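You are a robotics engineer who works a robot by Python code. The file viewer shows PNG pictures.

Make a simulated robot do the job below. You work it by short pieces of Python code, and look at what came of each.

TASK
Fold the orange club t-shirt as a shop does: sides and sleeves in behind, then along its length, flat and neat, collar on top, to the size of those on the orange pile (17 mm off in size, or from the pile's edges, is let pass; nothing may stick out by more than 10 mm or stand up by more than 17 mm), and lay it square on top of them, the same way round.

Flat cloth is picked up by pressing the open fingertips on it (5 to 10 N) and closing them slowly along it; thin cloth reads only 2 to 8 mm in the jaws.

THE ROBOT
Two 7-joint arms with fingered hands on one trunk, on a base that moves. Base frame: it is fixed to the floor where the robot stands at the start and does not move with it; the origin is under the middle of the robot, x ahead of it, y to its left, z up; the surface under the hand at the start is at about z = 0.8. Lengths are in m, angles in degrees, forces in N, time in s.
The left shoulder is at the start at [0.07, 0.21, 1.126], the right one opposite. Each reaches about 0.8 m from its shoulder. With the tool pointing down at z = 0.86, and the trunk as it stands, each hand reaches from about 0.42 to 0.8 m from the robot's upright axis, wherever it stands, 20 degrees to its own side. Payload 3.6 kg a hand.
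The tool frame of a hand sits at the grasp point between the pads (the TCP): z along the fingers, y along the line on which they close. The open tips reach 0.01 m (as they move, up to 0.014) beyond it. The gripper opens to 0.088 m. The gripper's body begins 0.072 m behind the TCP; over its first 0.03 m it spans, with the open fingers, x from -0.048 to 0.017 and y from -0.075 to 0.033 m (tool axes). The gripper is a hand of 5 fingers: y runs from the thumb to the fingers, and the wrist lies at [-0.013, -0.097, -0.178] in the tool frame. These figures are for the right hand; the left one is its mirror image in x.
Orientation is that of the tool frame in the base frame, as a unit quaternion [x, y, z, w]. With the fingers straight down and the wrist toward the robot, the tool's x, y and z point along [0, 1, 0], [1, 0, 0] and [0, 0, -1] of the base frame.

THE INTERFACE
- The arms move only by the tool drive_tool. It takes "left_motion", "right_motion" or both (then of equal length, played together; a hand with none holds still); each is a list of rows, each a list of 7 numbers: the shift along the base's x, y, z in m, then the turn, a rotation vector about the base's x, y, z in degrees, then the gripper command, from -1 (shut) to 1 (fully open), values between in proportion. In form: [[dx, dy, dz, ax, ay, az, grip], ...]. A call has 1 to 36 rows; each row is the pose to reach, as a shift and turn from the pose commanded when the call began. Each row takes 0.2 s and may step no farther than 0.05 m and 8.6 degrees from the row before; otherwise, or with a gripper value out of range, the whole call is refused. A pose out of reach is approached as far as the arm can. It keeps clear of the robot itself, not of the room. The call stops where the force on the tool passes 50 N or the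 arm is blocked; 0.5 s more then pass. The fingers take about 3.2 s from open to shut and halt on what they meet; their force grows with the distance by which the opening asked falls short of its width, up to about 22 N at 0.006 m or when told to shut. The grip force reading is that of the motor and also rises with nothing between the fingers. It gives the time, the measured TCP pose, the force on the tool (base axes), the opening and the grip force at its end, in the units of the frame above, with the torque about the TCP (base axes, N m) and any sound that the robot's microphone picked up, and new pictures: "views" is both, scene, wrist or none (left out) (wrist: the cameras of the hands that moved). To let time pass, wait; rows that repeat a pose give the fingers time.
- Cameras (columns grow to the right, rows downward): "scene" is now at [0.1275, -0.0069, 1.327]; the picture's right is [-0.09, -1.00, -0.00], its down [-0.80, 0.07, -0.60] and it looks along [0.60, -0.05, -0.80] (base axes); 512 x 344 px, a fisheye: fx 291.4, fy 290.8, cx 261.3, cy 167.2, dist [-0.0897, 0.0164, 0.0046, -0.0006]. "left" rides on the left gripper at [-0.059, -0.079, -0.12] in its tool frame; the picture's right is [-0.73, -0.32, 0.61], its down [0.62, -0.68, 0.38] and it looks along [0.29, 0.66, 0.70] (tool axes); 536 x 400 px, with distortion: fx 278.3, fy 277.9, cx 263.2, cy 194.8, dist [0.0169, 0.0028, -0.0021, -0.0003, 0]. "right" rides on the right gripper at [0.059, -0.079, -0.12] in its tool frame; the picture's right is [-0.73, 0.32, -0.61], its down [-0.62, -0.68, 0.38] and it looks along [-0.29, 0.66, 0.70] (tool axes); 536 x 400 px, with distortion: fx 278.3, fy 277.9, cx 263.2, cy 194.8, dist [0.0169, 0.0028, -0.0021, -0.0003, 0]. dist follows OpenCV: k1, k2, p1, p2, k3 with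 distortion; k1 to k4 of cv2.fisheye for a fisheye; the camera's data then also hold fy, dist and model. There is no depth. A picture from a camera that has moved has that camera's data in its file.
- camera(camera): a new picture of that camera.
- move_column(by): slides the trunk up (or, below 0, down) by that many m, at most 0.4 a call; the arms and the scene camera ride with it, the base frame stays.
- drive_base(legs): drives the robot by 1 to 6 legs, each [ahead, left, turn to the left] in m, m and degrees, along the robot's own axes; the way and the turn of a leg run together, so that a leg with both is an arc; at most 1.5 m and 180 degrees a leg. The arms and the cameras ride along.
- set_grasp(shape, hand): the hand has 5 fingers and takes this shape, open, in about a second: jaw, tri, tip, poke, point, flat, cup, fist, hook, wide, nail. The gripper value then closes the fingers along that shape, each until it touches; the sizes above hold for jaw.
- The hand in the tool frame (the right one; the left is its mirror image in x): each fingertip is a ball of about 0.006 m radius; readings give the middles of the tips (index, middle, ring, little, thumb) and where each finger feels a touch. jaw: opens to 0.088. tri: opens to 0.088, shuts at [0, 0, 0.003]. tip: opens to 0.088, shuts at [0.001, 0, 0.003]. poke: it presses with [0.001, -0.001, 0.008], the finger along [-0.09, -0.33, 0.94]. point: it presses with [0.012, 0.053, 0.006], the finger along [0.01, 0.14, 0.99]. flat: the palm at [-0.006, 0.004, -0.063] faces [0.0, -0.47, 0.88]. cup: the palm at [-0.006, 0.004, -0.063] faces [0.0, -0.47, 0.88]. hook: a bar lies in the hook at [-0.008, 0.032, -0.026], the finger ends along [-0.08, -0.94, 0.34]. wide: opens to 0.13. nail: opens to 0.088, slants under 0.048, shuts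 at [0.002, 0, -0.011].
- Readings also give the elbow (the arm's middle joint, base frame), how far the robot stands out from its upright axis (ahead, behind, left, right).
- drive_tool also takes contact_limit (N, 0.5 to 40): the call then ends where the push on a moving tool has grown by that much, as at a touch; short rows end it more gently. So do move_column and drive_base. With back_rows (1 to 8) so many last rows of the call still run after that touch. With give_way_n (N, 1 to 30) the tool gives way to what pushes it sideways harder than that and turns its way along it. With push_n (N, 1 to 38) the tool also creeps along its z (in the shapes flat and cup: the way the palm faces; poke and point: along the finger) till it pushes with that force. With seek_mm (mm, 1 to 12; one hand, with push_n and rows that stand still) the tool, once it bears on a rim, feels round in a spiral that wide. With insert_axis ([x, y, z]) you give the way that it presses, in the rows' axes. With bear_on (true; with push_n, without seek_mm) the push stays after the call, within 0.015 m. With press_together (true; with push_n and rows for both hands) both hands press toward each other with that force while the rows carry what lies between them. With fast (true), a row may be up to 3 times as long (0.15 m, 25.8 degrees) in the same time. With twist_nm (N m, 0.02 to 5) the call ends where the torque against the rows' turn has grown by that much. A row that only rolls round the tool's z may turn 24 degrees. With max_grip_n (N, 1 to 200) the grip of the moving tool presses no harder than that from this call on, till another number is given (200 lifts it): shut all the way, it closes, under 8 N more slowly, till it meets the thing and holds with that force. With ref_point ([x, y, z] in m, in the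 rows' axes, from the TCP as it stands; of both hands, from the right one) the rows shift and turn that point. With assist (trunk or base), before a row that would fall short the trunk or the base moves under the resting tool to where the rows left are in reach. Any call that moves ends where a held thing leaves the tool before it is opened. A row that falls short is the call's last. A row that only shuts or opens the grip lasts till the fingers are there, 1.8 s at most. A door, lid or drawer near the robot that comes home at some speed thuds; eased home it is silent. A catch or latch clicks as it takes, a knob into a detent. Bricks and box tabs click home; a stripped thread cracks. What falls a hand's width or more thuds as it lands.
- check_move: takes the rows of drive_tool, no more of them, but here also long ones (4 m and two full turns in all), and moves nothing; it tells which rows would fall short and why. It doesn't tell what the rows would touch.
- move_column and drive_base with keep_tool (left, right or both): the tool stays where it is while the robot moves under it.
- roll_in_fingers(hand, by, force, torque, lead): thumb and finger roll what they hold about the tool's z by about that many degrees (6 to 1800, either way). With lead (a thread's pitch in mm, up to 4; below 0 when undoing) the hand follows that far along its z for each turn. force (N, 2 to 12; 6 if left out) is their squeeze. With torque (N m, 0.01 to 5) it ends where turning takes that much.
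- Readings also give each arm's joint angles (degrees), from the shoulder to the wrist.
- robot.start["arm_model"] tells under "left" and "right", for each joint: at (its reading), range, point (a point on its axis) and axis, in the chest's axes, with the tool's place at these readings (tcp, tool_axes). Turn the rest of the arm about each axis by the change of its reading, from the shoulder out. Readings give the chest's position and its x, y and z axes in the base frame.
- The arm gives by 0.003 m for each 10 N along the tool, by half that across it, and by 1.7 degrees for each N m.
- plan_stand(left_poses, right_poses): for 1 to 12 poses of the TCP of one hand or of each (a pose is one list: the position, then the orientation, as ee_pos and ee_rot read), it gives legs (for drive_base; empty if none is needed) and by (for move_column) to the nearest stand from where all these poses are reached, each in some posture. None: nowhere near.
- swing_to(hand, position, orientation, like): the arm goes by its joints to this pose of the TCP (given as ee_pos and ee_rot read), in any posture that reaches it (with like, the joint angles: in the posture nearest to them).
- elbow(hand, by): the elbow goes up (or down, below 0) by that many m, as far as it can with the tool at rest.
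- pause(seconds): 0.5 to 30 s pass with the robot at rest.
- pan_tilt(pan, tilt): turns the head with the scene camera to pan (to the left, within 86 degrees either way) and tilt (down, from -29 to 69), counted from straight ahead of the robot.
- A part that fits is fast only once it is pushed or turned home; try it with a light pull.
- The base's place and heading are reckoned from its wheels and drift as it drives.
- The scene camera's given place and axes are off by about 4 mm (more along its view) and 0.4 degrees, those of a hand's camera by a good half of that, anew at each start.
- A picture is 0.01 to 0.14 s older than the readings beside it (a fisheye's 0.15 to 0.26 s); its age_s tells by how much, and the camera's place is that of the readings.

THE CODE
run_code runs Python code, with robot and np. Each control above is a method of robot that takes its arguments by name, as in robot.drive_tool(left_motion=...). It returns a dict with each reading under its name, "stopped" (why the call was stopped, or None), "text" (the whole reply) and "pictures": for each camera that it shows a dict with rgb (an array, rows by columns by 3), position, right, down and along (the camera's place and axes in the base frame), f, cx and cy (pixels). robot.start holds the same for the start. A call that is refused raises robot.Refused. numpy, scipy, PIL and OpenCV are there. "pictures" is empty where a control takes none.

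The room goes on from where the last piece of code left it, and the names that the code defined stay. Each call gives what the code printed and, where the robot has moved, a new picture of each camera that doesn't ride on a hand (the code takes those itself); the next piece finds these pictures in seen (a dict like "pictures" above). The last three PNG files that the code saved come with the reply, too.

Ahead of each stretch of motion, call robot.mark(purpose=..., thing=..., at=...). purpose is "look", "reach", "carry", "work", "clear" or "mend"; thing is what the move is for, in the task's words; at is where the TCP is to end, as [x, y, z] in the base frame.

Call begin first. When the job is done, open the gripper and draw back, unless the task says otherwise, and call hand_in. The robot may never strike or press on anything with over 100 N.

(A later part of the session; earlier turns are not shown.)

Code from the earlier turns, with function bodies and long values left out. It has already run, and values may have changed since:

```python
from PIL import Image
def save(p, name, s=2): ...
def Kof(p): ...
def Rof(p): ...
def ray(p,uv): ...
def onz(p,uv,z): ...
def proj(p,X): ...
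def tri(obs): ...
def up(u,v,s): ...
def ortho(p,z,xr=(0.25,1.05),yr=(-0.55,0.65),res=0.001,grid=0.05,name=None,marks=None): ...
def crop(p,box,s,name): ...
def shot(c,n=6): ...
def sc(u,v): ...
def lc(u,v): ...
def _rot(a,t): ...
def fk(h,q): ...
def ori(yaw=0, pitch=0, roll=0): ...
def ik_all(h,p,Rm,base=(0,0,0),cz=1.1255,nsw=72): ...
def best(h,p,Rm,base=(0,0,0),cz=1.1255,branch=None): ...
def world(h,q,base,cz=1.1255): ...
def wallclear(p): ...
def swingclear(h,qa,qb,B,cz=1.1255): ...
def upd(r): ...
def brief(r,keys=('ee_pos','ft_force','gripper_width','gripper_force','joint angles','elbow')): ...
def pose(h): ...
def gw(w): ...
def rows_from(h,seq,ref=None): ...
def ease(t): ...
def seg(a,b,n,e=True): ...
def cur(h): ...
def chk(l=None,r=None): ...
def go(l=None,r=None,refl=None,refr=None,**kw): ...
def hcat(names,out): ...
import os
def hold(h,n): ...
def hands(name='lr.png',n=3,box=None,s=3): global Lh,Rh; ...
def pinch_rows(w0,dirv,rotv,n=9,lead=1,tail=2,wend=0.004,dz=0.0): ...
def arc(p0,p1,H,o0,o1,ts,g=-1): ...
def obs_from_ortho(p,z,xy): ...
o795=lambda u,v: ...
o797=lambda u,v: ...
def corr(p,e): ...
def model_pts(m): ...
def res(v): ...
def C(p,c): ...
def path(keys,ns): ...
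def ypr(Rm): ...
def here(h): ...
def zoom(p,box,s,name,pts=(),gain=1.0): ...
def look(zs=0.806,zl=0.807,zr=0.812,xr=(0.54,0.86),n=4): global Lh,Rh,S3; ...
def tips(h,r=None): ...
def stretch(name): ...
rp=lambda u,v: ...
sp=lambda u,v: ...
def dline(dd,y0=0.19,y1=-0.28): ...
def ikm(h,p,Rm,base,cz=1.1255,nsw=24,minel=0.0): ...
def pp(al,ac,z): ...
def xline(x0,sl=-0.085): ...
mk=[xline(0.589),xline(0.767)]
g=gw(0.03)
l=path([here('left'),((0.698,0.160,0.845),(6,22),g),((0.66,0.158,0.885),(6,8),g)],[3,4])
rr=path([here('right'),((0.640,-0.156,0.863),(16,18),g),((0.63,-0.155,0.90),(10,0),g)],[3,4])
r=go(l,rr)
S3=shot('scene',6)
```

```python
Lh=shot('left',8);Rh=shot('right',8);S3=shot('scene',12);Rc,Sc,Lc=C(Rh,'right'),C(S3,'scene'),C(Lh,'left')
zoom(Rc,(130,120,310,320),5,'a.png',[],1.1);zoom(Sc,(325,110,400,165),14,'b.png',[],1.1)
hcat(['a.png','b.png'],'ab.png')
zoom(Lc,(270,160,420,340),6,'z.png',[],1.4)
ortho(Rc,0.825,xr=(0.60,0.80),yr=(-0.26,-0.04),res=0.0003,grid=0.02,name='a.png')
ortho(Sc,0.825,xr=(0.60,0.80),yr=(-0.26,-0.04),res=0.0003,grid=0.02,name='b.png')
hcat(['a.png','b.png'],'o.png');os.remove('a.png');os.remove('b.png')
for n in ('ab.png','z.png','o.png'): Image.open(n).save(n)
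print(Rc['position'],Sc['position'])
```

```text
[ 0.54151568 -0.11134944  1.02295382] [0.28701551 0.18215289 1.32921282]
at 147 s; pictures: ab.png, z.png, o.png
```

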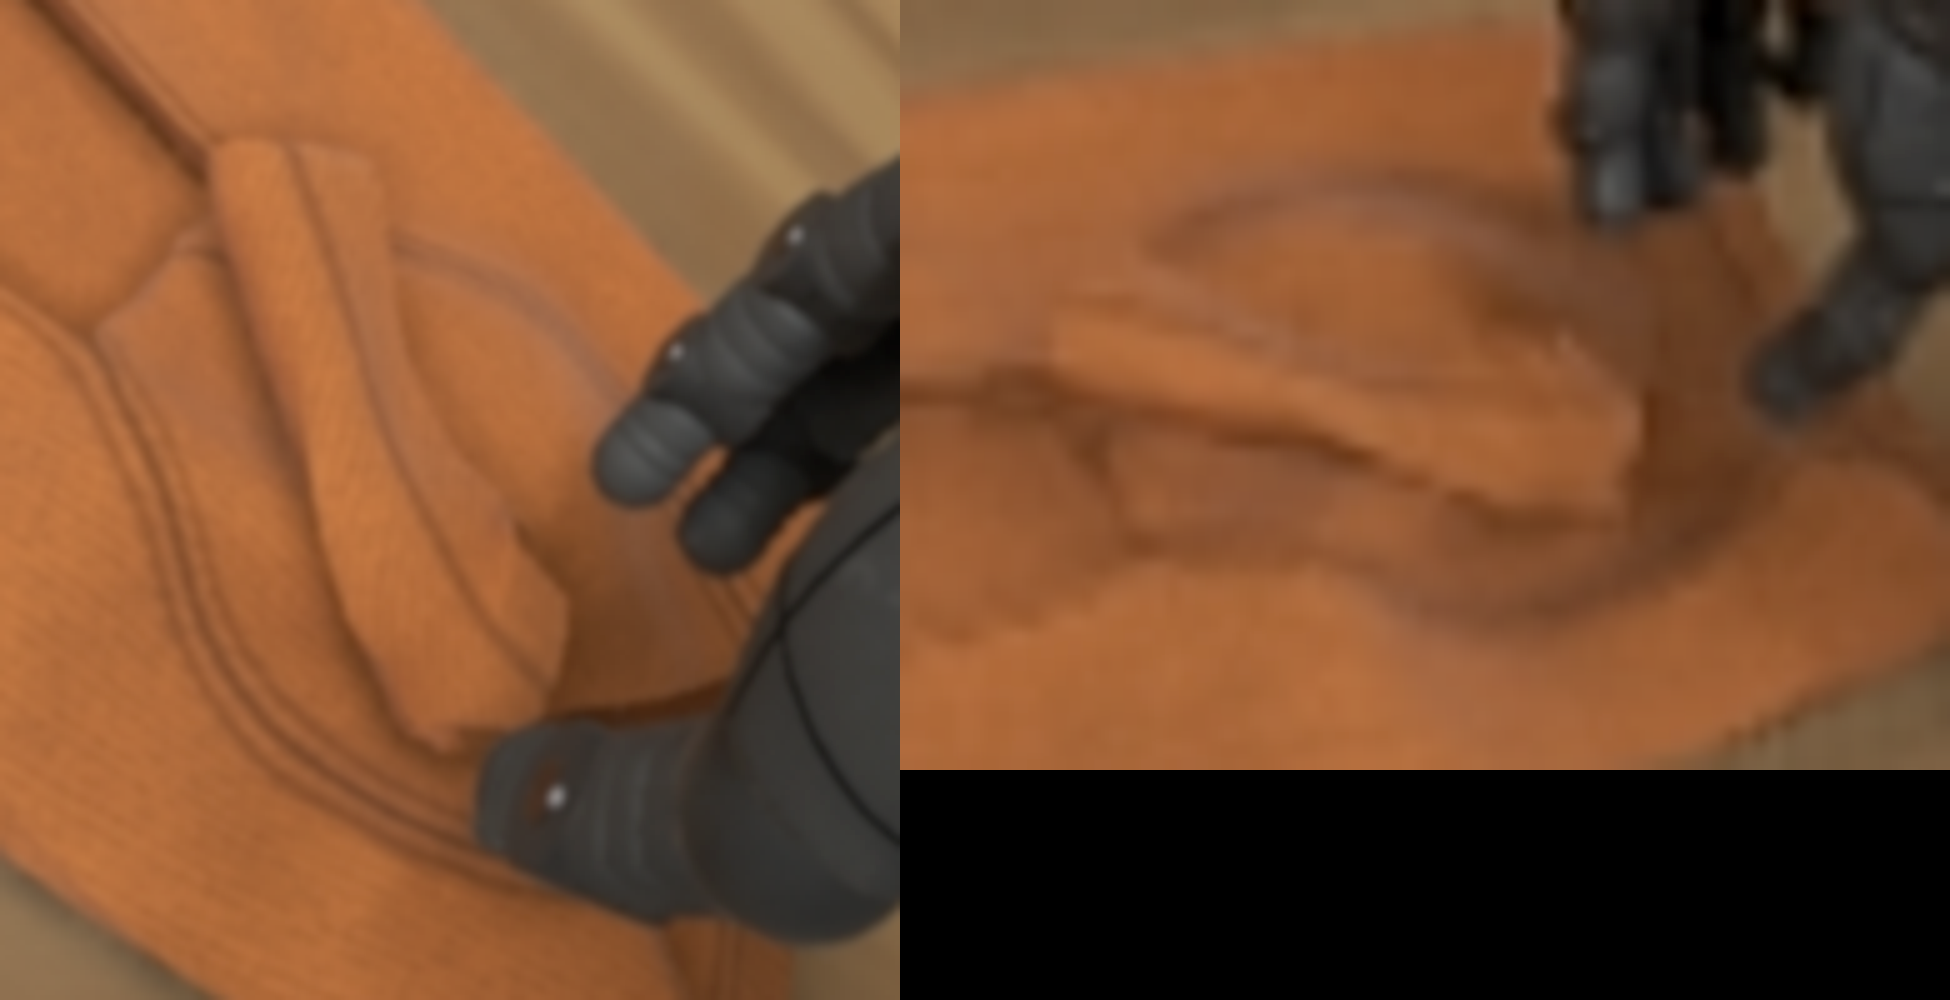

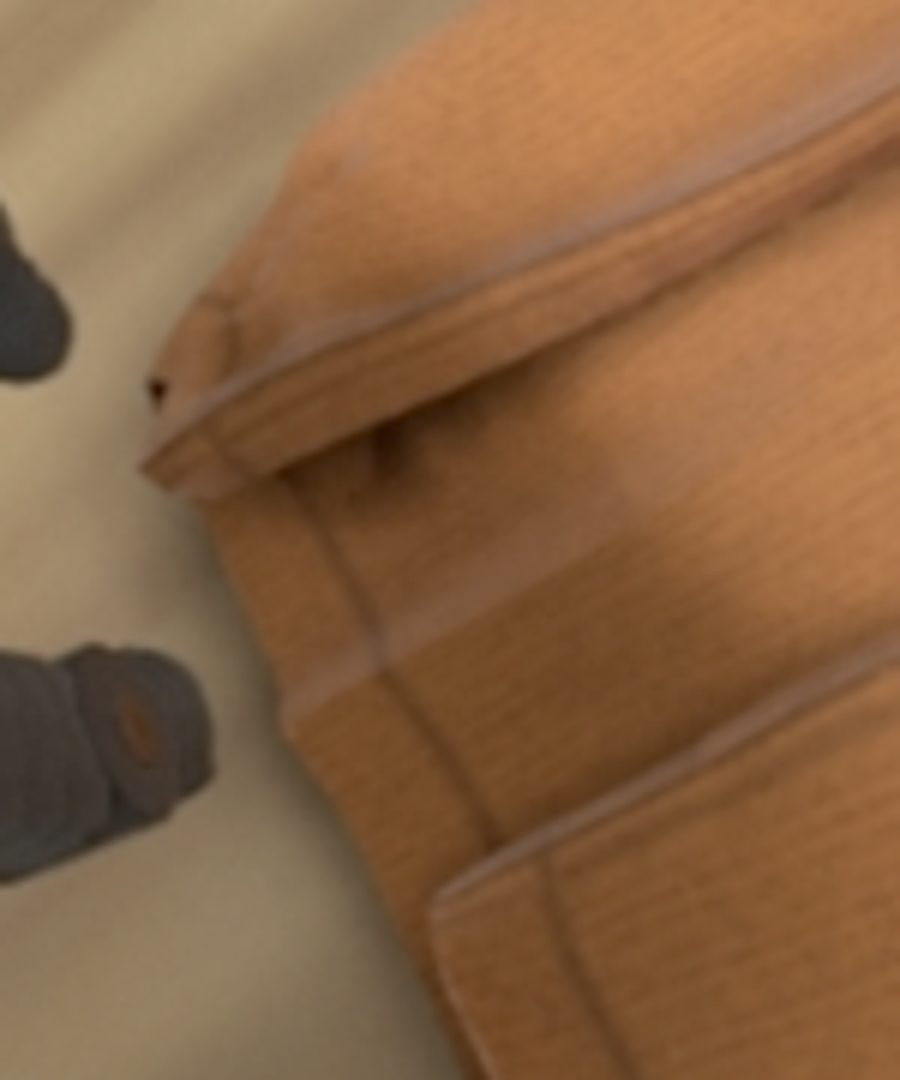

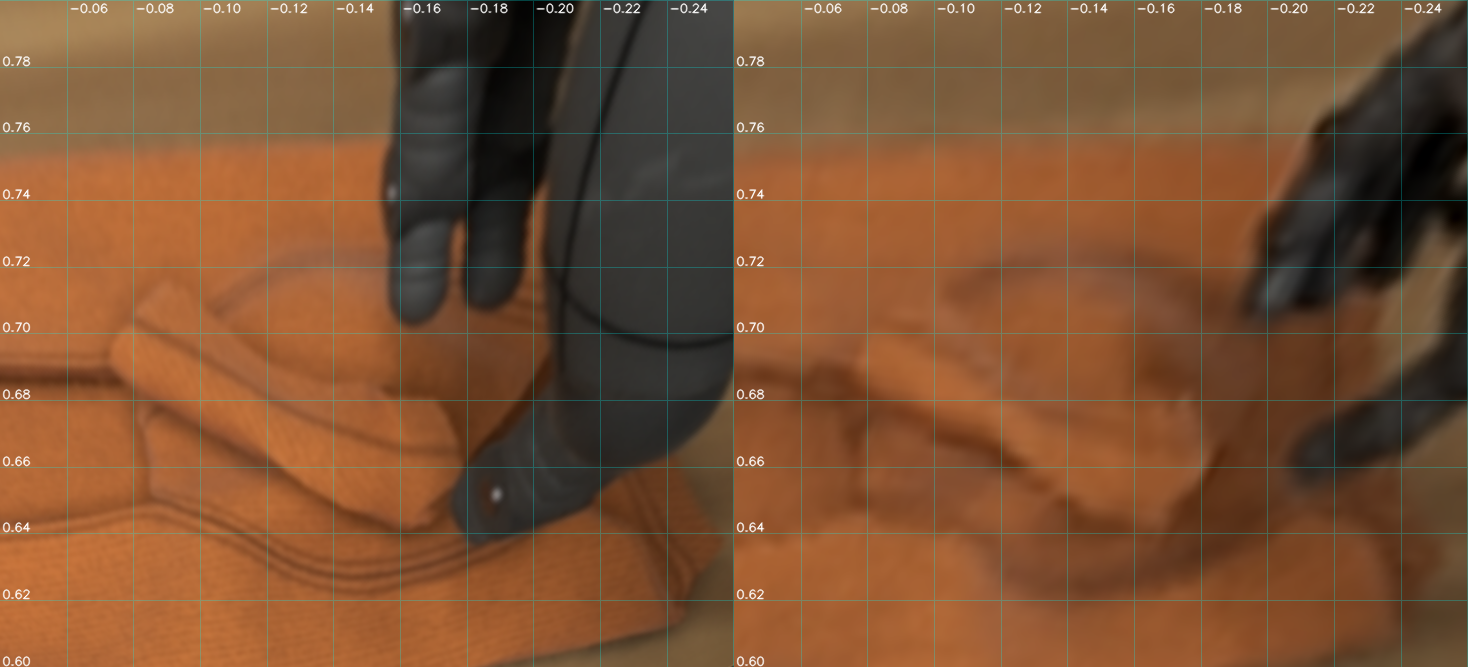

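```python
robot.mark(purpose='mend',thing='folded-back cuff of the far sleeve',at=[0.62,-0.115,0.838])
o=(-27,-12);g=gw(0.044);off=ori(*o)@np.array([-0.009,0.028,0.003])
dv=np.array([-0.89,0.455,0]);f0=np.array([0.699,-0.157,0.8285])
rr=path([here('right'),(f0-off+[0,0,0.025],(-22,-10),g),(f0-off,o,g),(f0-off+dv*0.034+[0,0,0.002],o,g)],[6,3,5])
print(chk(None,rr))
r=go(None,rr);brief(r,('ee_pos','gripper_width','elbow'));print(tips('right'))
Rh=shot('right',3);S3=shot('scene',5)
zoom(C(Rh,'right'),(40,60,400,400),3,'z.png',[],1.1)
ortho(C(S3,'scene'),0.808,xr=(0.54,0.86),yr=(-0.32,0.24),res=0.0005,grid=0.02,name='os.png',marks=mk);
```

```text
every row is in reach
right fingertips at the last pose, as now bent (base frame): [[0.669, -0.125, 0.831], [0.663, -0.138, 0.832], [0.657, -0.15, 0.835], [0.655, -0.164, 0.845], [0.629, -0.11, 0.841]]
t 149.9 stopped None base [0.1598, 0.1865, 10.7] chest [0.1655, 0.1861, 1.126]
  left ee_pos=[0.6605, 0.1577, 0.8853] gripper_width=0.0284 elbow=[0.498, 0.431, 1.147]
  right ee_pos=[0.6488, -0.1207, 0.8395] gripper_width=0.0428 elbow=[0.377, -0.294, 1.101]
  > right joints allow a turn about the tool's z of: [10.0, -120.0]
[[ 0.6748 -0.1276  0.8294]
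 [ 0.6675 -0.141   0.8305]
 [ 0.6616 -0.1534  0.8343]
 [ 0.6602 -0.1667  0.8439]
 [ 0.6238 -0.1072  0.8415]]
at 151 s; pictures: scene, z.png, os.png
```

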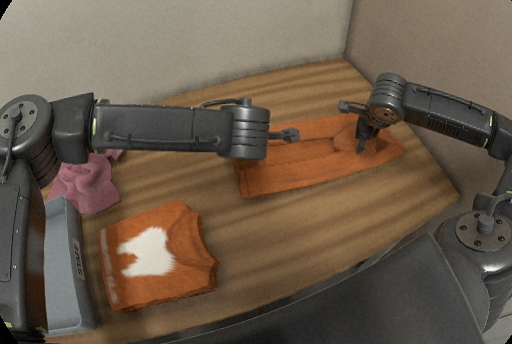

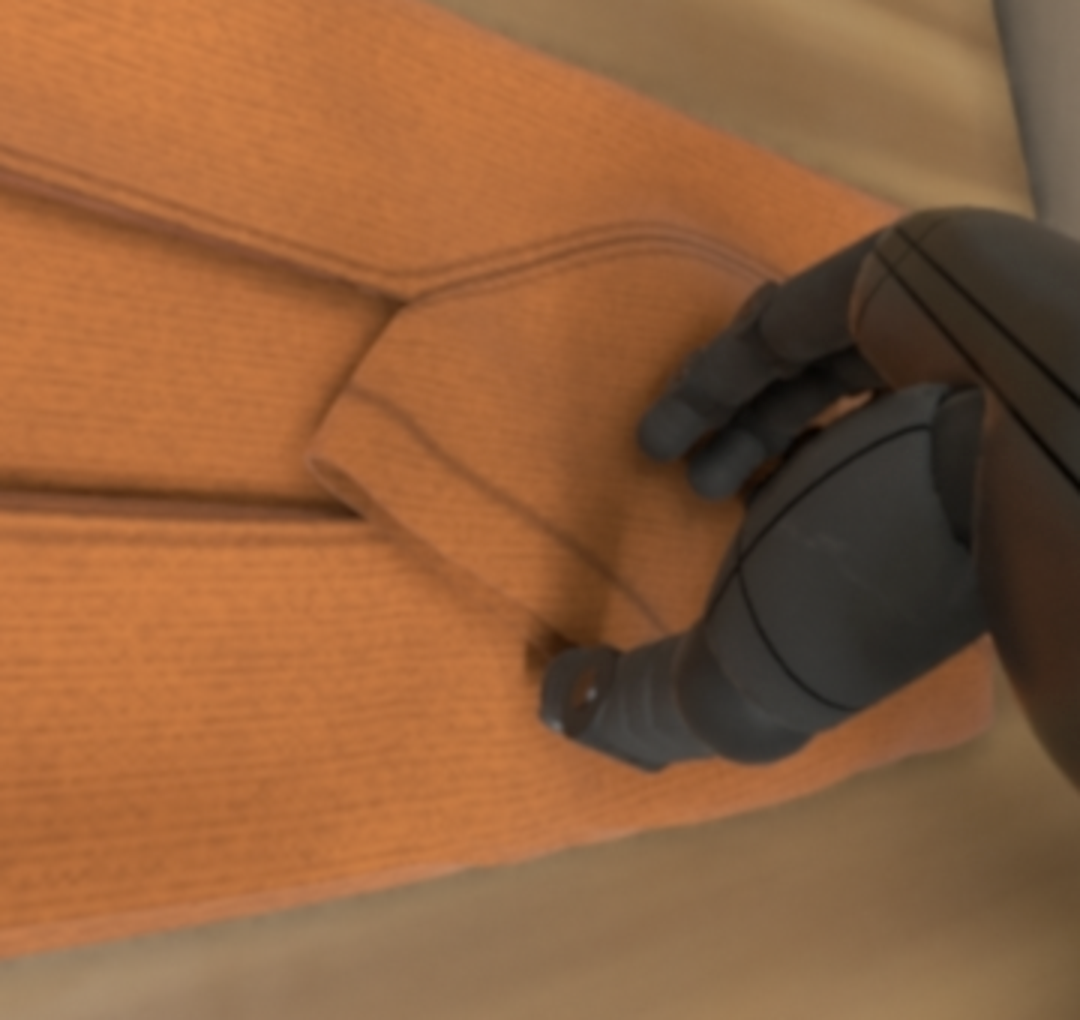

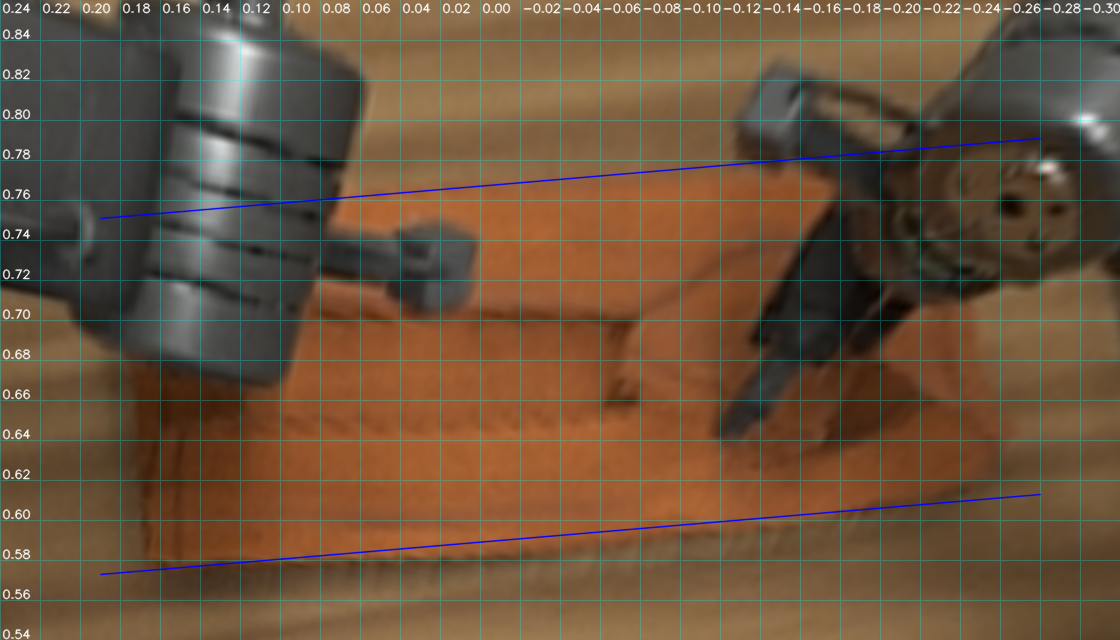

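```python
UV=np.array([[0.9806,0.196],[-0.196,0.9806]])
def uv2w(u,v,z=0): return np.r_[np.array([u,v])@UV,z]
def w2uv(p): return UV@np.array(p)[:2]
strip=np.array([(0.578,0.168),(0.752,0.186),(0.778,-0.235),(0.745,-0.255),(0.638,-0.266),(0.615,-0.25)])
p0=np.array([0.679,-0.025]);p1=uv2w(0.628,0.015)[:2]
spin=[]
for t in [ease(t) for t in np.linspace(0,1,25)[1:]]:
    p=p0+(p1-p0)*t**1.6;th=95*t;Rz=_rot([0,0,1],np.radians(th))[:2,:2]
    q=((strip-p0)@Rz.T+p)@UV.T;spin.append((p,th))
    if len(spin)%3==0: print(round(th),q.round(3)[[0,1,2,4]].tolist())
print('pile uv',[w2uv(p).round(3) for p in [(0.398,0.245),(0.44,0.237),(0.577,0.29),(0.54,0.255)]])
rr=path([here('right'),((0.655,-0.105,0.865),(-18,-8),gw(0.055)),((0.677,-0.035,0.855),(3,0),1),((0.679,-0.025,0.816),(5,0),1)],[3,6,4])
l=path([here('left'),((0.60,0.37,0.96),(-10,0),gw(0.036))],[13])
print(chk(l,rr))
print(chk(None,[rr[-1]]+[(np.r_[p,0.812],ori(5+th,0),1) for p,th in spin]))
B=(0.165,0.186,10.7)
for p,th in spin[::4]+[spin[-1]]:
    m,q,el=ikm('right',np.r_[p,0.812],ori(5+th,0),B);print(round(th),round(m),q.round(),el.round(2),round(wallclear(el),3))
```

```text
8 [[0.572, 0.044], [0.746, 0.052], [0.746, -0.37], [0.604, -0.392]]
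19 [[0.533, 0.033], [0.703, 0.074], [0.784, -0.34], [0.649, -0.389]]
32 [[0.491, 0.017], [0.647, 0.097], [0.823, -0.287], [0.704, -0.366]]
48 [[0.455, -0.005], [0.584, 0.113], [0.854, -0.212], [0.759, -0.319]]
63 [[0.43, -0.027], [0.525, 0.12], [0.87, -0.124], [0.806, -0.252]]
76 [[0.42, -0.046], [0.478, 0.119], [0.87, -0.036], [0.839, -0.176]]
87 [[0.42, -0.058], [0.445, 0.115], [0.86, 0.038], [0.856, -0.105]]
95 [[0.425, -0.064], [0.426, 0.111], [0.848, 0.09], [0.863, -0.052]]
pile uv [array([0.438, 0.162]), array([0.478, 0.146]), array([0.623, 0.171]), array([0.58 , 0.144])]
every row is in reach
left fingertips at the last pose, as now bent (base frame): [[0.62, 0.362, 0.957], [0.622, 0.376, 0.957], [0.625, 0.389, 0.96], [0.629, 0.402, 0.97], [0.579, 0.374, 0.957]]
right fingertips at the last pose, as now bent (base frame): [[0.706, -0.017, 0.812], [0.708, -0.031, 0.813], [0.709, -0.045, 0.816], [0.712, -0.058, 0.826], [0.651, -0.027, 0.813]]
every row is in reach
right fingertips at the last pose, as now bent (base frame): [[0.604, 0.164, 0.808], [0.617, 0.167, 0.809], [0.631, 0.17, 0.812], [0.643, 0.174, 0.822], [0.618, 0.111, 0.809]]
2 27 [ 69.  75. -94. 121.  36. -54.  69.] [ 0.42 -0.27  1.09] 0.121
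15 32 [ 71.  76. -95. 120.  43. -45.  54.] [ 0.42 -0.28  1.09] 0.119
32 34 [ 72.  76. -96. 118.  57. -37.  29.] [ 0.42 -0.27  1.09] 0.12
53 37 [ 72.  72. -95. 115.  76. -35.  -2.] [ 0.44 -0.26  1.09] 0.127
72 40 [ 72.  66. -93. 112.  91. -40. -27.] [ 0.46 -0.24  1.08] 0.142
87 35 [ 71.  59. -92. 109.  98. -46. -41.] [ 0.49 -0.22  1.06] 0.162
95 32 [ 71.  55. -91. 108. 101. -49. -47.] [ 0.5  -0.2   1.06] 0.175
at 151 s; pictures: scene
```

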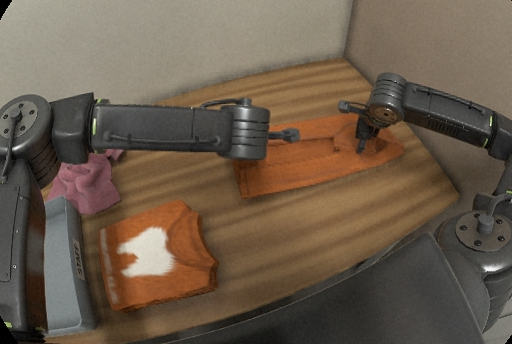

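```python
import inspect
S=shot('scene',4)
ortho(S,0.81,(0.30,1.0),(-0.40,0.55),0.001,0.05,'o.png')
save(S['rgb'],'s.png') if False else None
print(len(l),len(rr),len(spin))
print(spin)
```

```text
13 13 24
[(array([ 0.67884214, -0.02461134]), np.float64(2.18235120903867)), (array([ 0.67844884, -0.02364304]), np.float64(4.767594958967961)), (array([ 0.67780198, -0.02205045]), np.float64(7.74536110285694)), (array([ 0.67686979, -0.01975536]), np.float64(11.098563326786246)), (array([ 0.67562256, -0.01668465]), np.float64(14.803691501416495)), (array([ 0.67403635, -0.01277936]), np.float64(18.831213946819496)), (array([ 0.67209506, -0.00799985]), np.float64(23.146082727709548)), (array([ 0.66979184, -0.00232928]), np.float64(27.70833333333333)), (array([0.66713006, 0.00422409]), np.float64(32.47376848132912)), (array([0.66412378, 0.01162562]), np.float64(37.394714345481795)), (array([0.66079784, 0.01981417]), np.float64(42.4208362681071)), (array([0.65718748, 0.02870298]), np.float64(47.5)), (array([0.65333756, 0.03818158]), np.float64(52.57916373189288)), (array([0.64930141, 0.04811868]), np.float64(57.605285654518184)), (array([0.64513932, 0.05836586]), np.float64(62.526231518670876)), (array([0.64091674, 0.06876196]), np.float64(67.29166666666666)), (array([0.63670229, 0.07913803]), np.float64(71.85391727229045)), (array([0.63256565, 0.08932254]), np.float64(76.1687860531805)), (array([0.62857533, 0.09914683]), np.float64(80.19630849858349)), (array([0.62479652, 0.10845033]), np.float64(83.90143667321374)), (array([0.62128911, 0.11708567]), np.float64(87.25463889714307)), (array([0.61810577, 0.12492314]), np.float64(90.23240504103204)), (array([0.61529038, 0.1318547 ]), np.float64(92.81764879096133)), (array([0.6128768, 0.137797 ]), np.float64(95.0))]
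at 151 s; pictures: o.png
```

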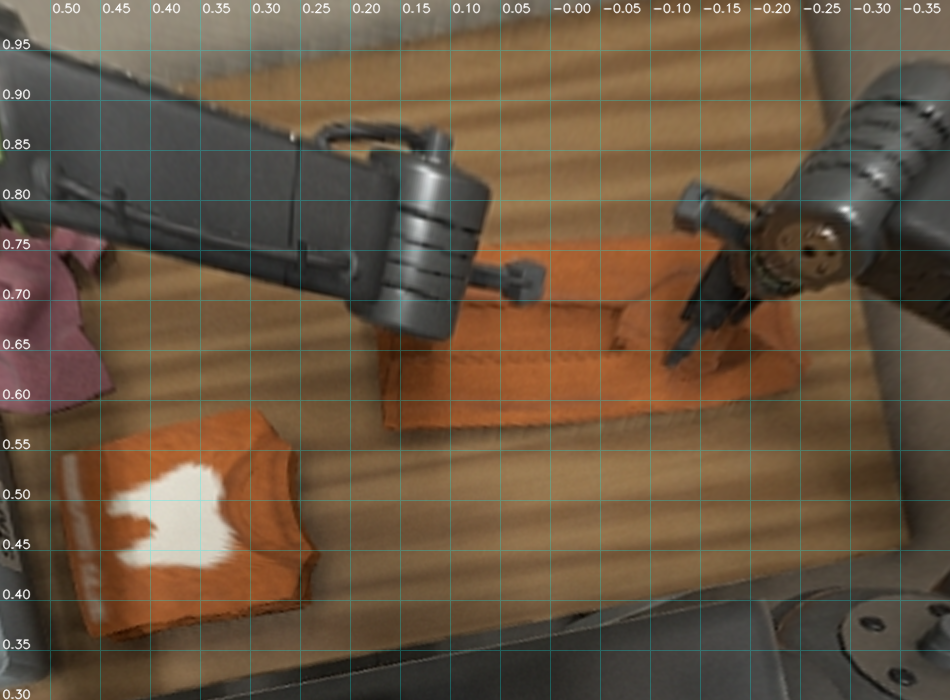

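```python
print([ (np.round(a[0],3),round(a[2],2)) for a in rr])
print([ (np.round(a[0],3),round(a[2],2)) for a in l])
print(chk(l,rr))
robot.mark(purpose="reach",thing="orange club t-shirt",at=[float(x) for x in rr[-1][0]])
r=go(l,rr); brief(r)
print(tips('right'))
S=shot('scene',4)
ortho(S,0.81,(0.30,1.0),(-0.40,0.55),0.001,0.05,'o.png',marks=[[t] for t in tips('right')])
Rh=shot('right',3); Image.fromarray(Rh['rgb']).resize((1072,800),Image.BICUBIC).save('r.png')
```

```text
[(array([ 0.651, -0.117,  0.851]), 0.07), (array([ 0.653, -0.111,  0.861]), 0.16), (array([ 0.655, -0.105,  0.865]), 0.25), (array([ 0.658, -0.096,  0.865]), 0.37), (array([ 0.663, -0.082,  0.864]), 0.53), (array([ 0.667, -0.068,  0.862]), 0.7), (array([ 0.672, -0.054,  0.86 ]), 0.85), (array([ 0.675, -0.042,  0.858]), 0.96), (array([ 0.677, -0.035,  0.855]), 1.0), (array([ 0.678, -0.031,  0.85 ]), 1.0), (array([ 0.678, -0.028,  0.84 ]), 1.0), (array([ 0.679, -0.026,  0.829]), 1.0), (array([ 0.679, -0.025,  0.816]), 1.0)]
[(array([0.656, 0.174, 0.891]), -0.31), (array([0.651, 0.19 , 0.897]), -0.3), (array([0.647, 0.207, 0.903]), -0.29), (array([0.642, 0.223, 0.908]), -0.28), (array([0.637, 0.239, 0.914]), -0.27), (array([0.633, 0.256, 0.92 ]), -0.26), (array([0.628, 0.272, 0.926]), -0.24), (array([0.623, 0.288, 0.931]), -0.23), (array([0.619, 0.305, 0.937]), -0.22), (array([0.614, 0.321, 0.943]), -0.21), (array([0.609, 0.337, 0.949]), -0.2), (array([0.605, 0.354, 0.954]), -0.19), (array([0.6 , 0.37, 0.96]), -0.18)]
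every row is in reach
left fingertips at the last pose, as now bent (base frame): [[0.62, 0.362, 0.957], [0.622, 0.376, 0.957], [0.625, 0.389, 0.96], [0.629, 0.402, 0.97], [0.579, 0.374, 0.957]]
right fingertips at the last pose, as now bent (base frame): [[0.706, -0.017, 0.812], [0.708, -0.031, 0.813], [0.709, -0.045, 0.816], [0.712, -0.058, 0.826], [0.651, -0.027, 0.813]]
t 153.8 stopped None base [0.1598, 0.1865, 10.7] chest [0.1652, 0.1874, 1.1253]
  left ee_pos=[0.6001, 0.3701, 0.96] ft_force=[0.8, 0.5, 0.5] gripper_width=0.035 gripper_force=0.1 joint angles=[119.9, 44.0, -120.7, 128.4, 63.6, -54.1, 74.3] elbow=[0.365, 0.639, 1.231]
  right ee_pos=[0.6793, -0.0243, 0.816] ft_force=[0.1, 0.0, 0.1] gripper_width=0.083 gripper_force=0.1 joint angles=[49.4, 74.6, -70.7, 122.3, 36.4, -60.0, 66.5] elbow=[0.412, -0.272, 1.063]
  > left joints allow a turn about the tool's z of: [130.0, -120.0]
  > right joints allow a turn about the tool's z of: [20.0, -150.0]
[[ 0.7278 -0.0155  0.8132]
 [ 0.7289 -0.0293  0.8116]
 [ 0.731  -0.0434  0.8156]
 [ 0.7299 -0.0557  0.8317]
 [ 0.6297 -0.0283  0.8152]]
at 154 s; pictures: scene, o.png, r.png
```

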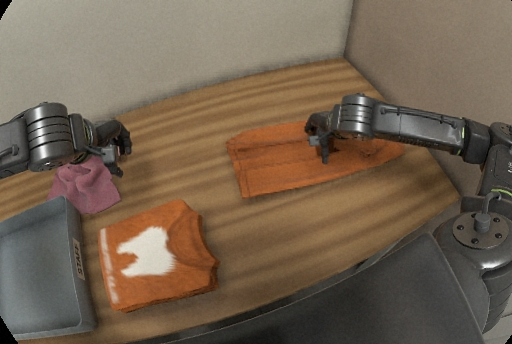

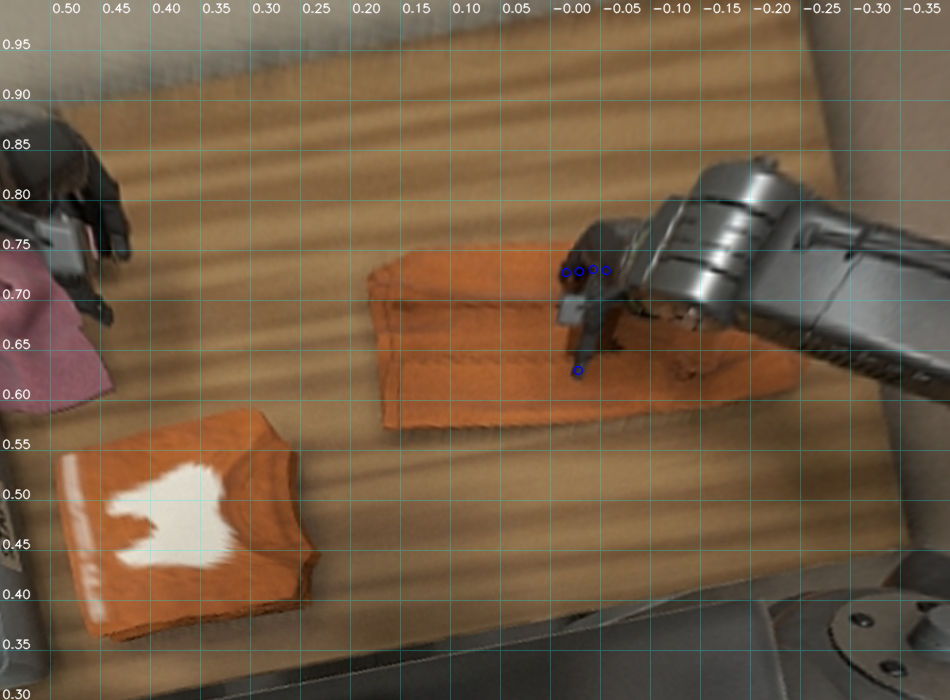

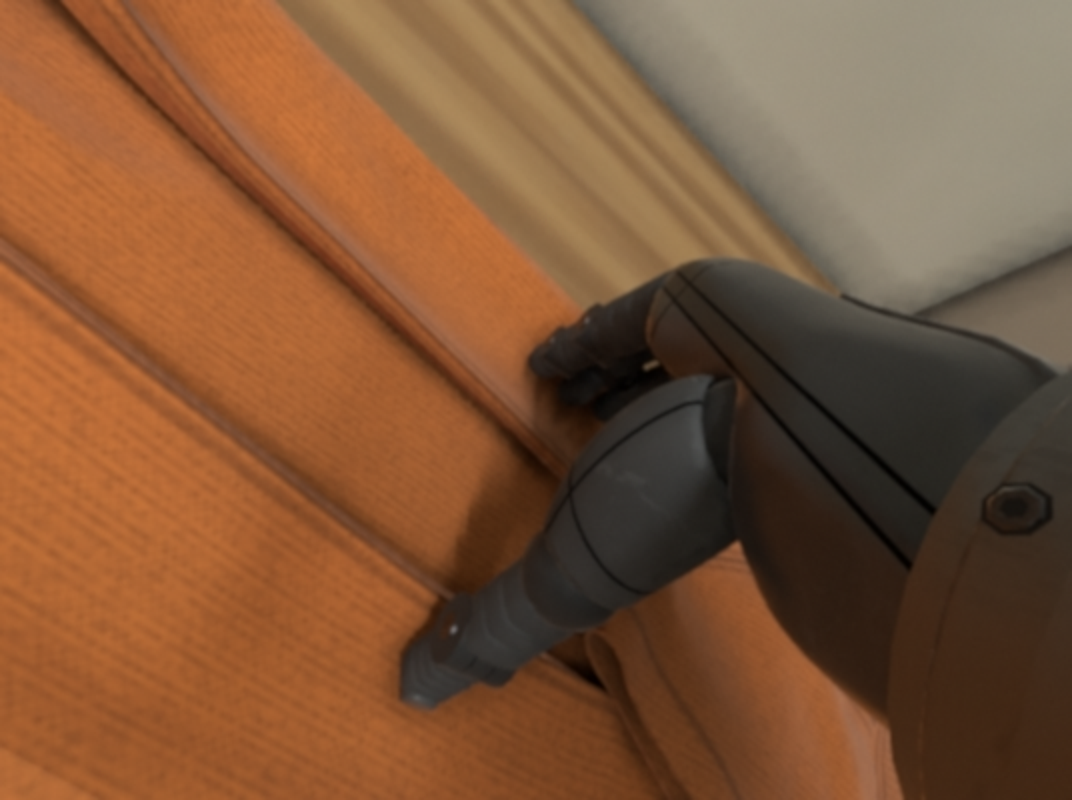

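```python
robot.mark(purpose="work",thing="orange club t-shirt",at=[float(spin[-1][0][0]),float(spin[-1][0][1]),0.812])
p,_=pose('right')
rows=[(np.array([p[0],p[1],p[2]-0.0015*min(i,2)]),ori(5,1.8),1.0) for i in (1,2,3,4)]
r=go(None,rows,push_n=4.5); brief(r)
print(tips('right'))
txt=[x for x in r['text'].split('\n') if 'touch' in x or 'feel' in x]
print(txt)
```

```text
t 155.4 stopped None base [0.1598, 0.1865, 10.7] chest [0.1646, 0.1876, 1.1253]
  left ee_pos=[0.5999, 0.3703, 0.96] ft_force=[0.9, 0.3, 0.2] gripper_width=0.035 gripper_force=0.1 joint angles=[119.9, 43.9, -120.7, 128.3, 63.6, -54.1, 74.2] elbow=[0.365, 0.639, 1.231]
  right ee_pos=[0.6792, -0.0245, 0.8113] ft_force=[0.4, -0.7, 5.0] gripper_width=0.0828 gripper_force=0.0 joint angles=[47.8, 75.0, -71.0, 122.7, 32.4, -58.0, 68.5] elbow=[0.409, -0.274, 1.061]
  > right joints allow a turn about the tool's z of: [30.0, -170.0]
[[ 0.7284 -0.0153  0.81  ]
 [ 0.7301 -0.0285  0.8099]
 [ 0.7311 -0.0432  0.8127]
 [ 0.7294 -0.0555  0.8288]
 [ 0.6281 -0.0294  0.8087]]
[]
at 156 s; pictures: scene
```

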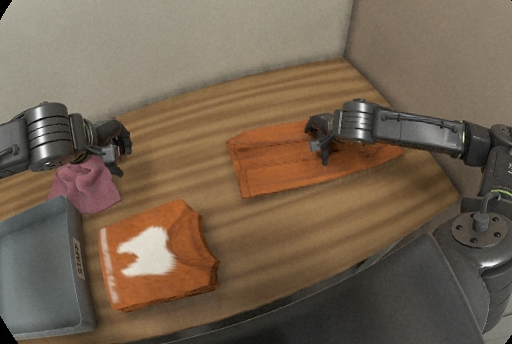

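```python
z0=pose('right')[0][2]
rows=[(np.array([xy[0],xy[1],z0]),ori(5+th,1.4),1.0) for xy,th in spin[:11]]
r=go(None,rows,push_n=4.5); brief(r,('ee_pos','ft_force','wrist_torque','joint angles','elbow'))
S=shot('scene',3)
ortho(S,0.81,(0.30,1.0),(-0.40,0.55),0.001,0.05,'o.png',marks=[[t] for t in tips('right')])
Rh=shot('right',3); Image.fromarray(Rh['rgb']).resize((1072,800),Image.BICUBIC).save('r.png')
```

```text
t 158.4 stopped None base [0.1598, 0.1865, 10.7] chest [0.1647, 0.1875, 1.1254]
  left ee_pos=[0.5998, 0.3702, 0.9603] ft_force=[0.6, 0.2, 0.5] wrist_torque=[-0.01, 0.07, -0.03] joint angles=[119.9, 43.9, -120.7, 128.4, 63.6, -54.2, 74.2] elbow=[0.365, 0.639, 1.231]
  right ee_pos=[0.6612, 0.0197, 0.8116] ft_force=[0.4, -0.2, 5.7] wrist_torque=[-0.17, -0.02, -0.06] joint angles=[52.8, 75.3, -74.8, 117.2, 65.6, -37.4, 10.0] elbow=[0.412, -0.274, 1.068]
  > right joints allow a turn about the tool's z of: [60.0, -170.0]
at 162 s; pictures: scene, o.png, r.png
```

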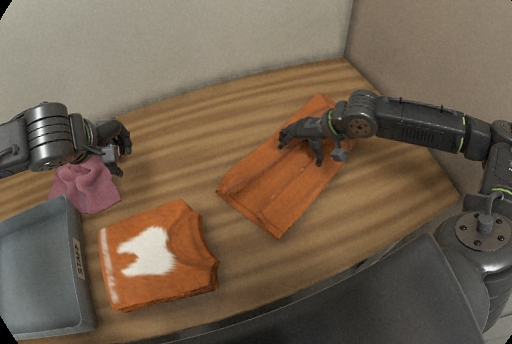

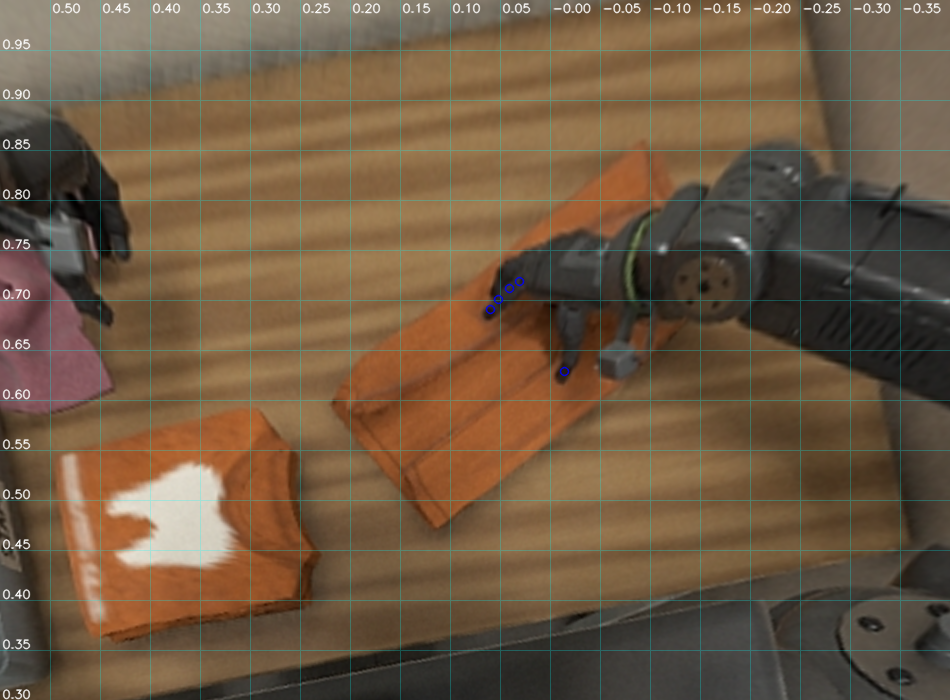

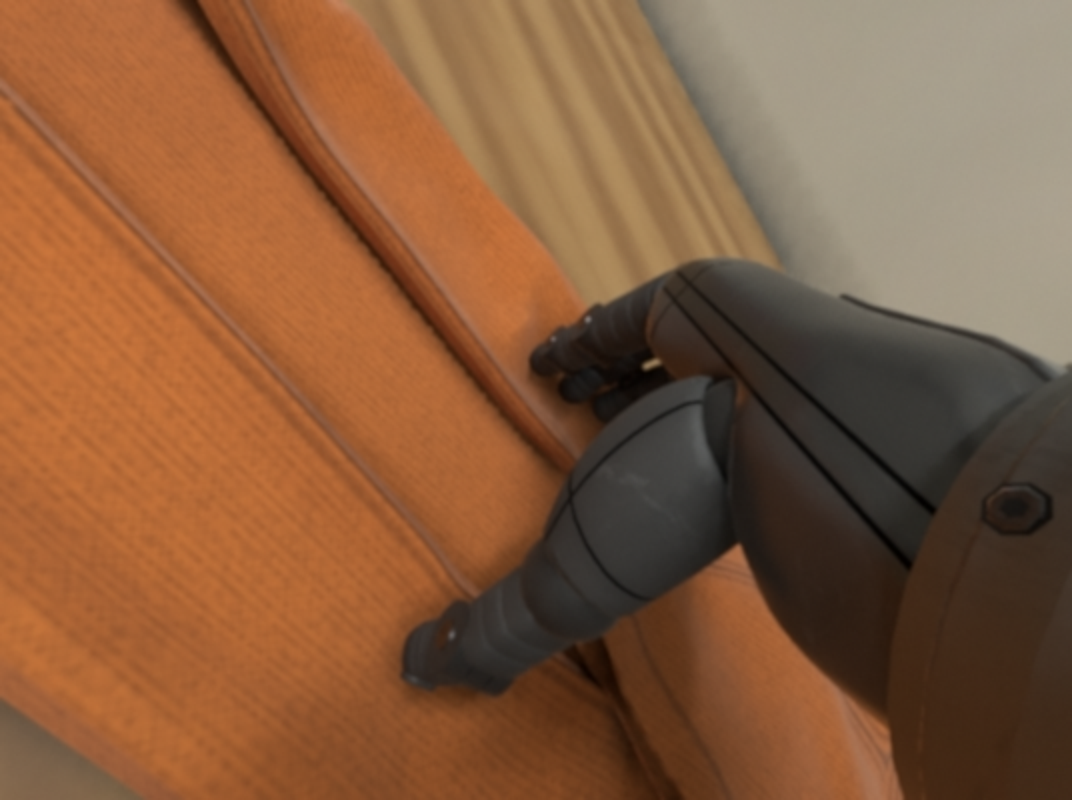

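```python
z0=pose('right')[0][2]
rest=spin[11:]
rows=[(np.array([xy[0],xy[1],z0]),ori(5+th+7.0*((i+1)/len(rest)),1.8),1.0) for i,(xy,th) in enumerate(rest)]
print(chk(None,rows))
r=go(None,rows,push_n=4.5); brief(r,('ee_pos','ft_force','wrist_torque','joint angles','elbow'))
S=shot('scene',3)
ortho(S,0.81,(0.30,1.0),(-0.40,0.55),0.001,0.05,'o.png',marks=[[t] for t in tips('right')])
Rh=shot('right',3); Image.fromarray(Rh['rgb']).resize((1072,800),Image.BICUBIC).save('r.png')
```

```text
every row is in reach
right fingertips at the last pose, as now bent (base frame): [[0.593, 0.184, 0.81], [0.607, 0.188, 0.809], [0.62, 0.192, 0.811], [0.633, 0.194, 0.827], [0.625, 0.093, 0.807]]
t 167.8 stopped None base [0.1598, 0.1865, 10.7] chest [0.1651, 0.1879, 1.1254]
  left ee_pos=[0.5999, 0.3704, 0.9602] ft_force=[0.8, 0.2, 0.5] wrist_torque=[-0.02, 0.1, -0.03] joint angles=[120.0, 44.0, -120.7, 128.4, 63.6, -54.2, 74.3] elbow=[0.365, 0.639, 1.232]
  right ee_pos=[0.6122, 0.1378, 0.8118] ft_force=[0.5, -1.4, 3.8] wrist_torque=[0.06, -0.02, -0.04] joint angles=[58.1, 53.4, -74.3, 105.6, 100.5, -59.5, -55.5] elbow=[0.489, -0.198, 1.024]
  > right joints allow a turn about the tool's z of: [90.0, -140.0]
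at 172 s; pictures: scene, o.png, r.png
```

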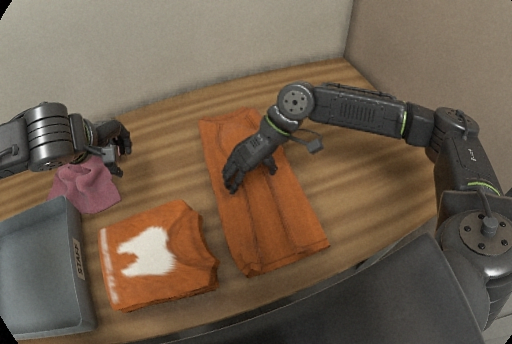

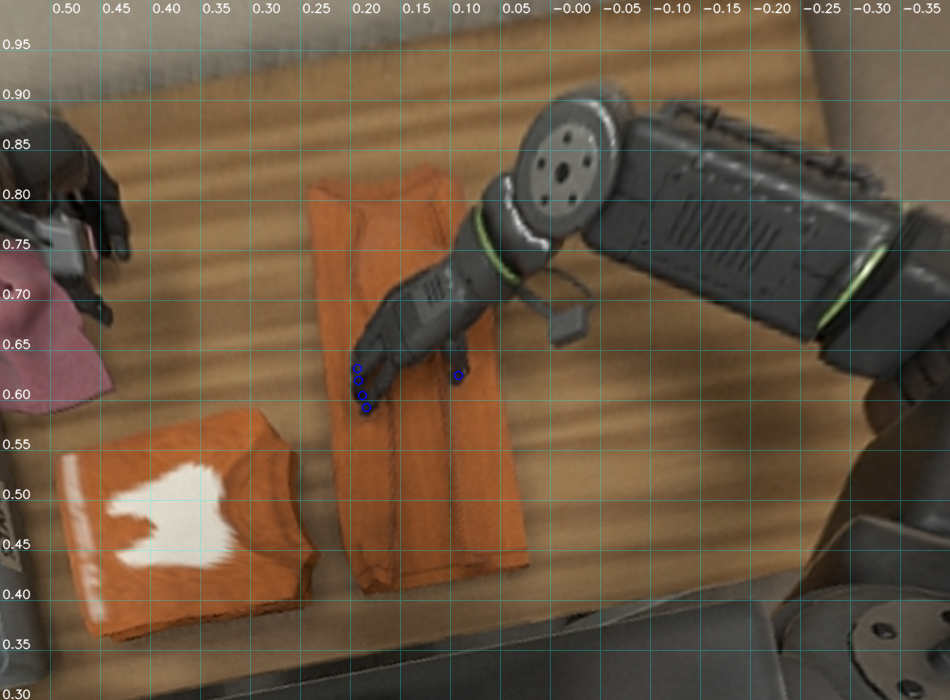

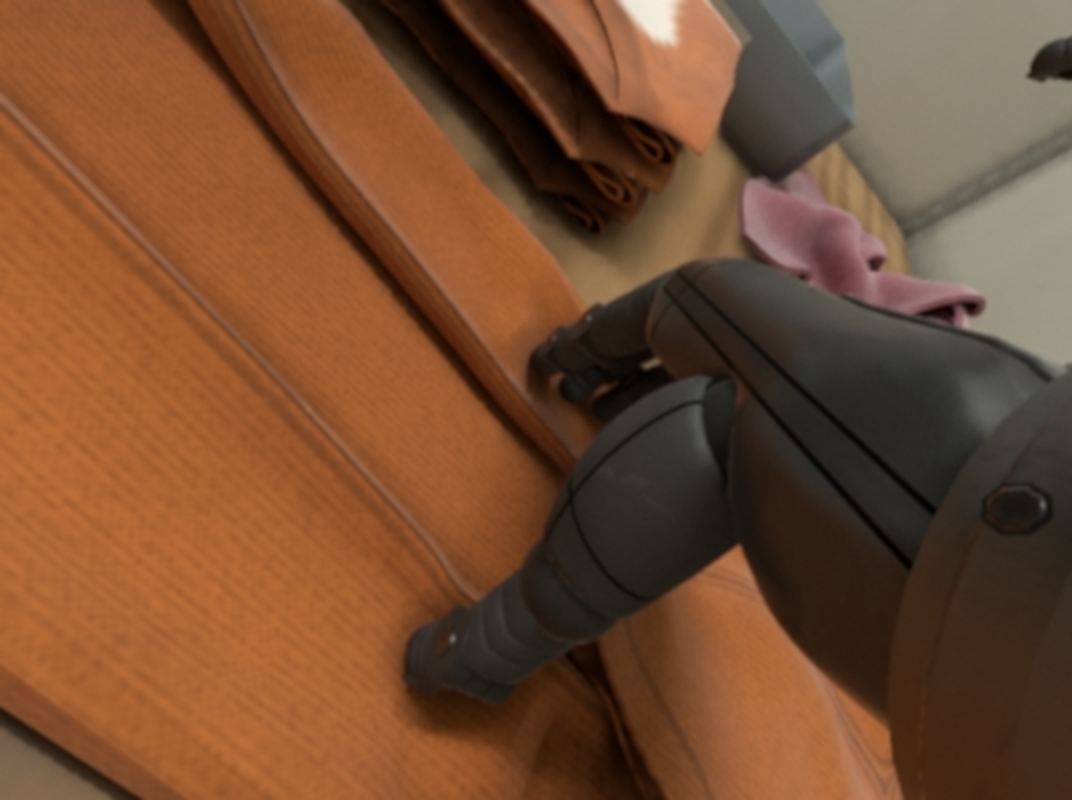

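```python
S=shot('scene',8)
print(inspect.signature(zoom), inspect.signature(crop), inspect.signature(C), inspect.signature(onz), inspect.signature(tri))
print(S['position'],S['along'])
a=Image.fromarray(S['rgb']).crop((180,90,350,290)).resize((850,1000),Image.BICUBIC); a.save('z.png')
Lh=shot('left',4); Image.fromarray(Lh['rgb']).resize((1072,800),Image.BICUBIC).save('l.png')
```

```text
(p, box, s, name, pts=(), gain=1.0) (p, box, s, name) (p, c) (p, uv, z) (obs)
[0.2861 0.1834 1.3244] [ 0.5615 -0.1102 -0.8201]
at 180 s; pictures: z.png, l.png
```

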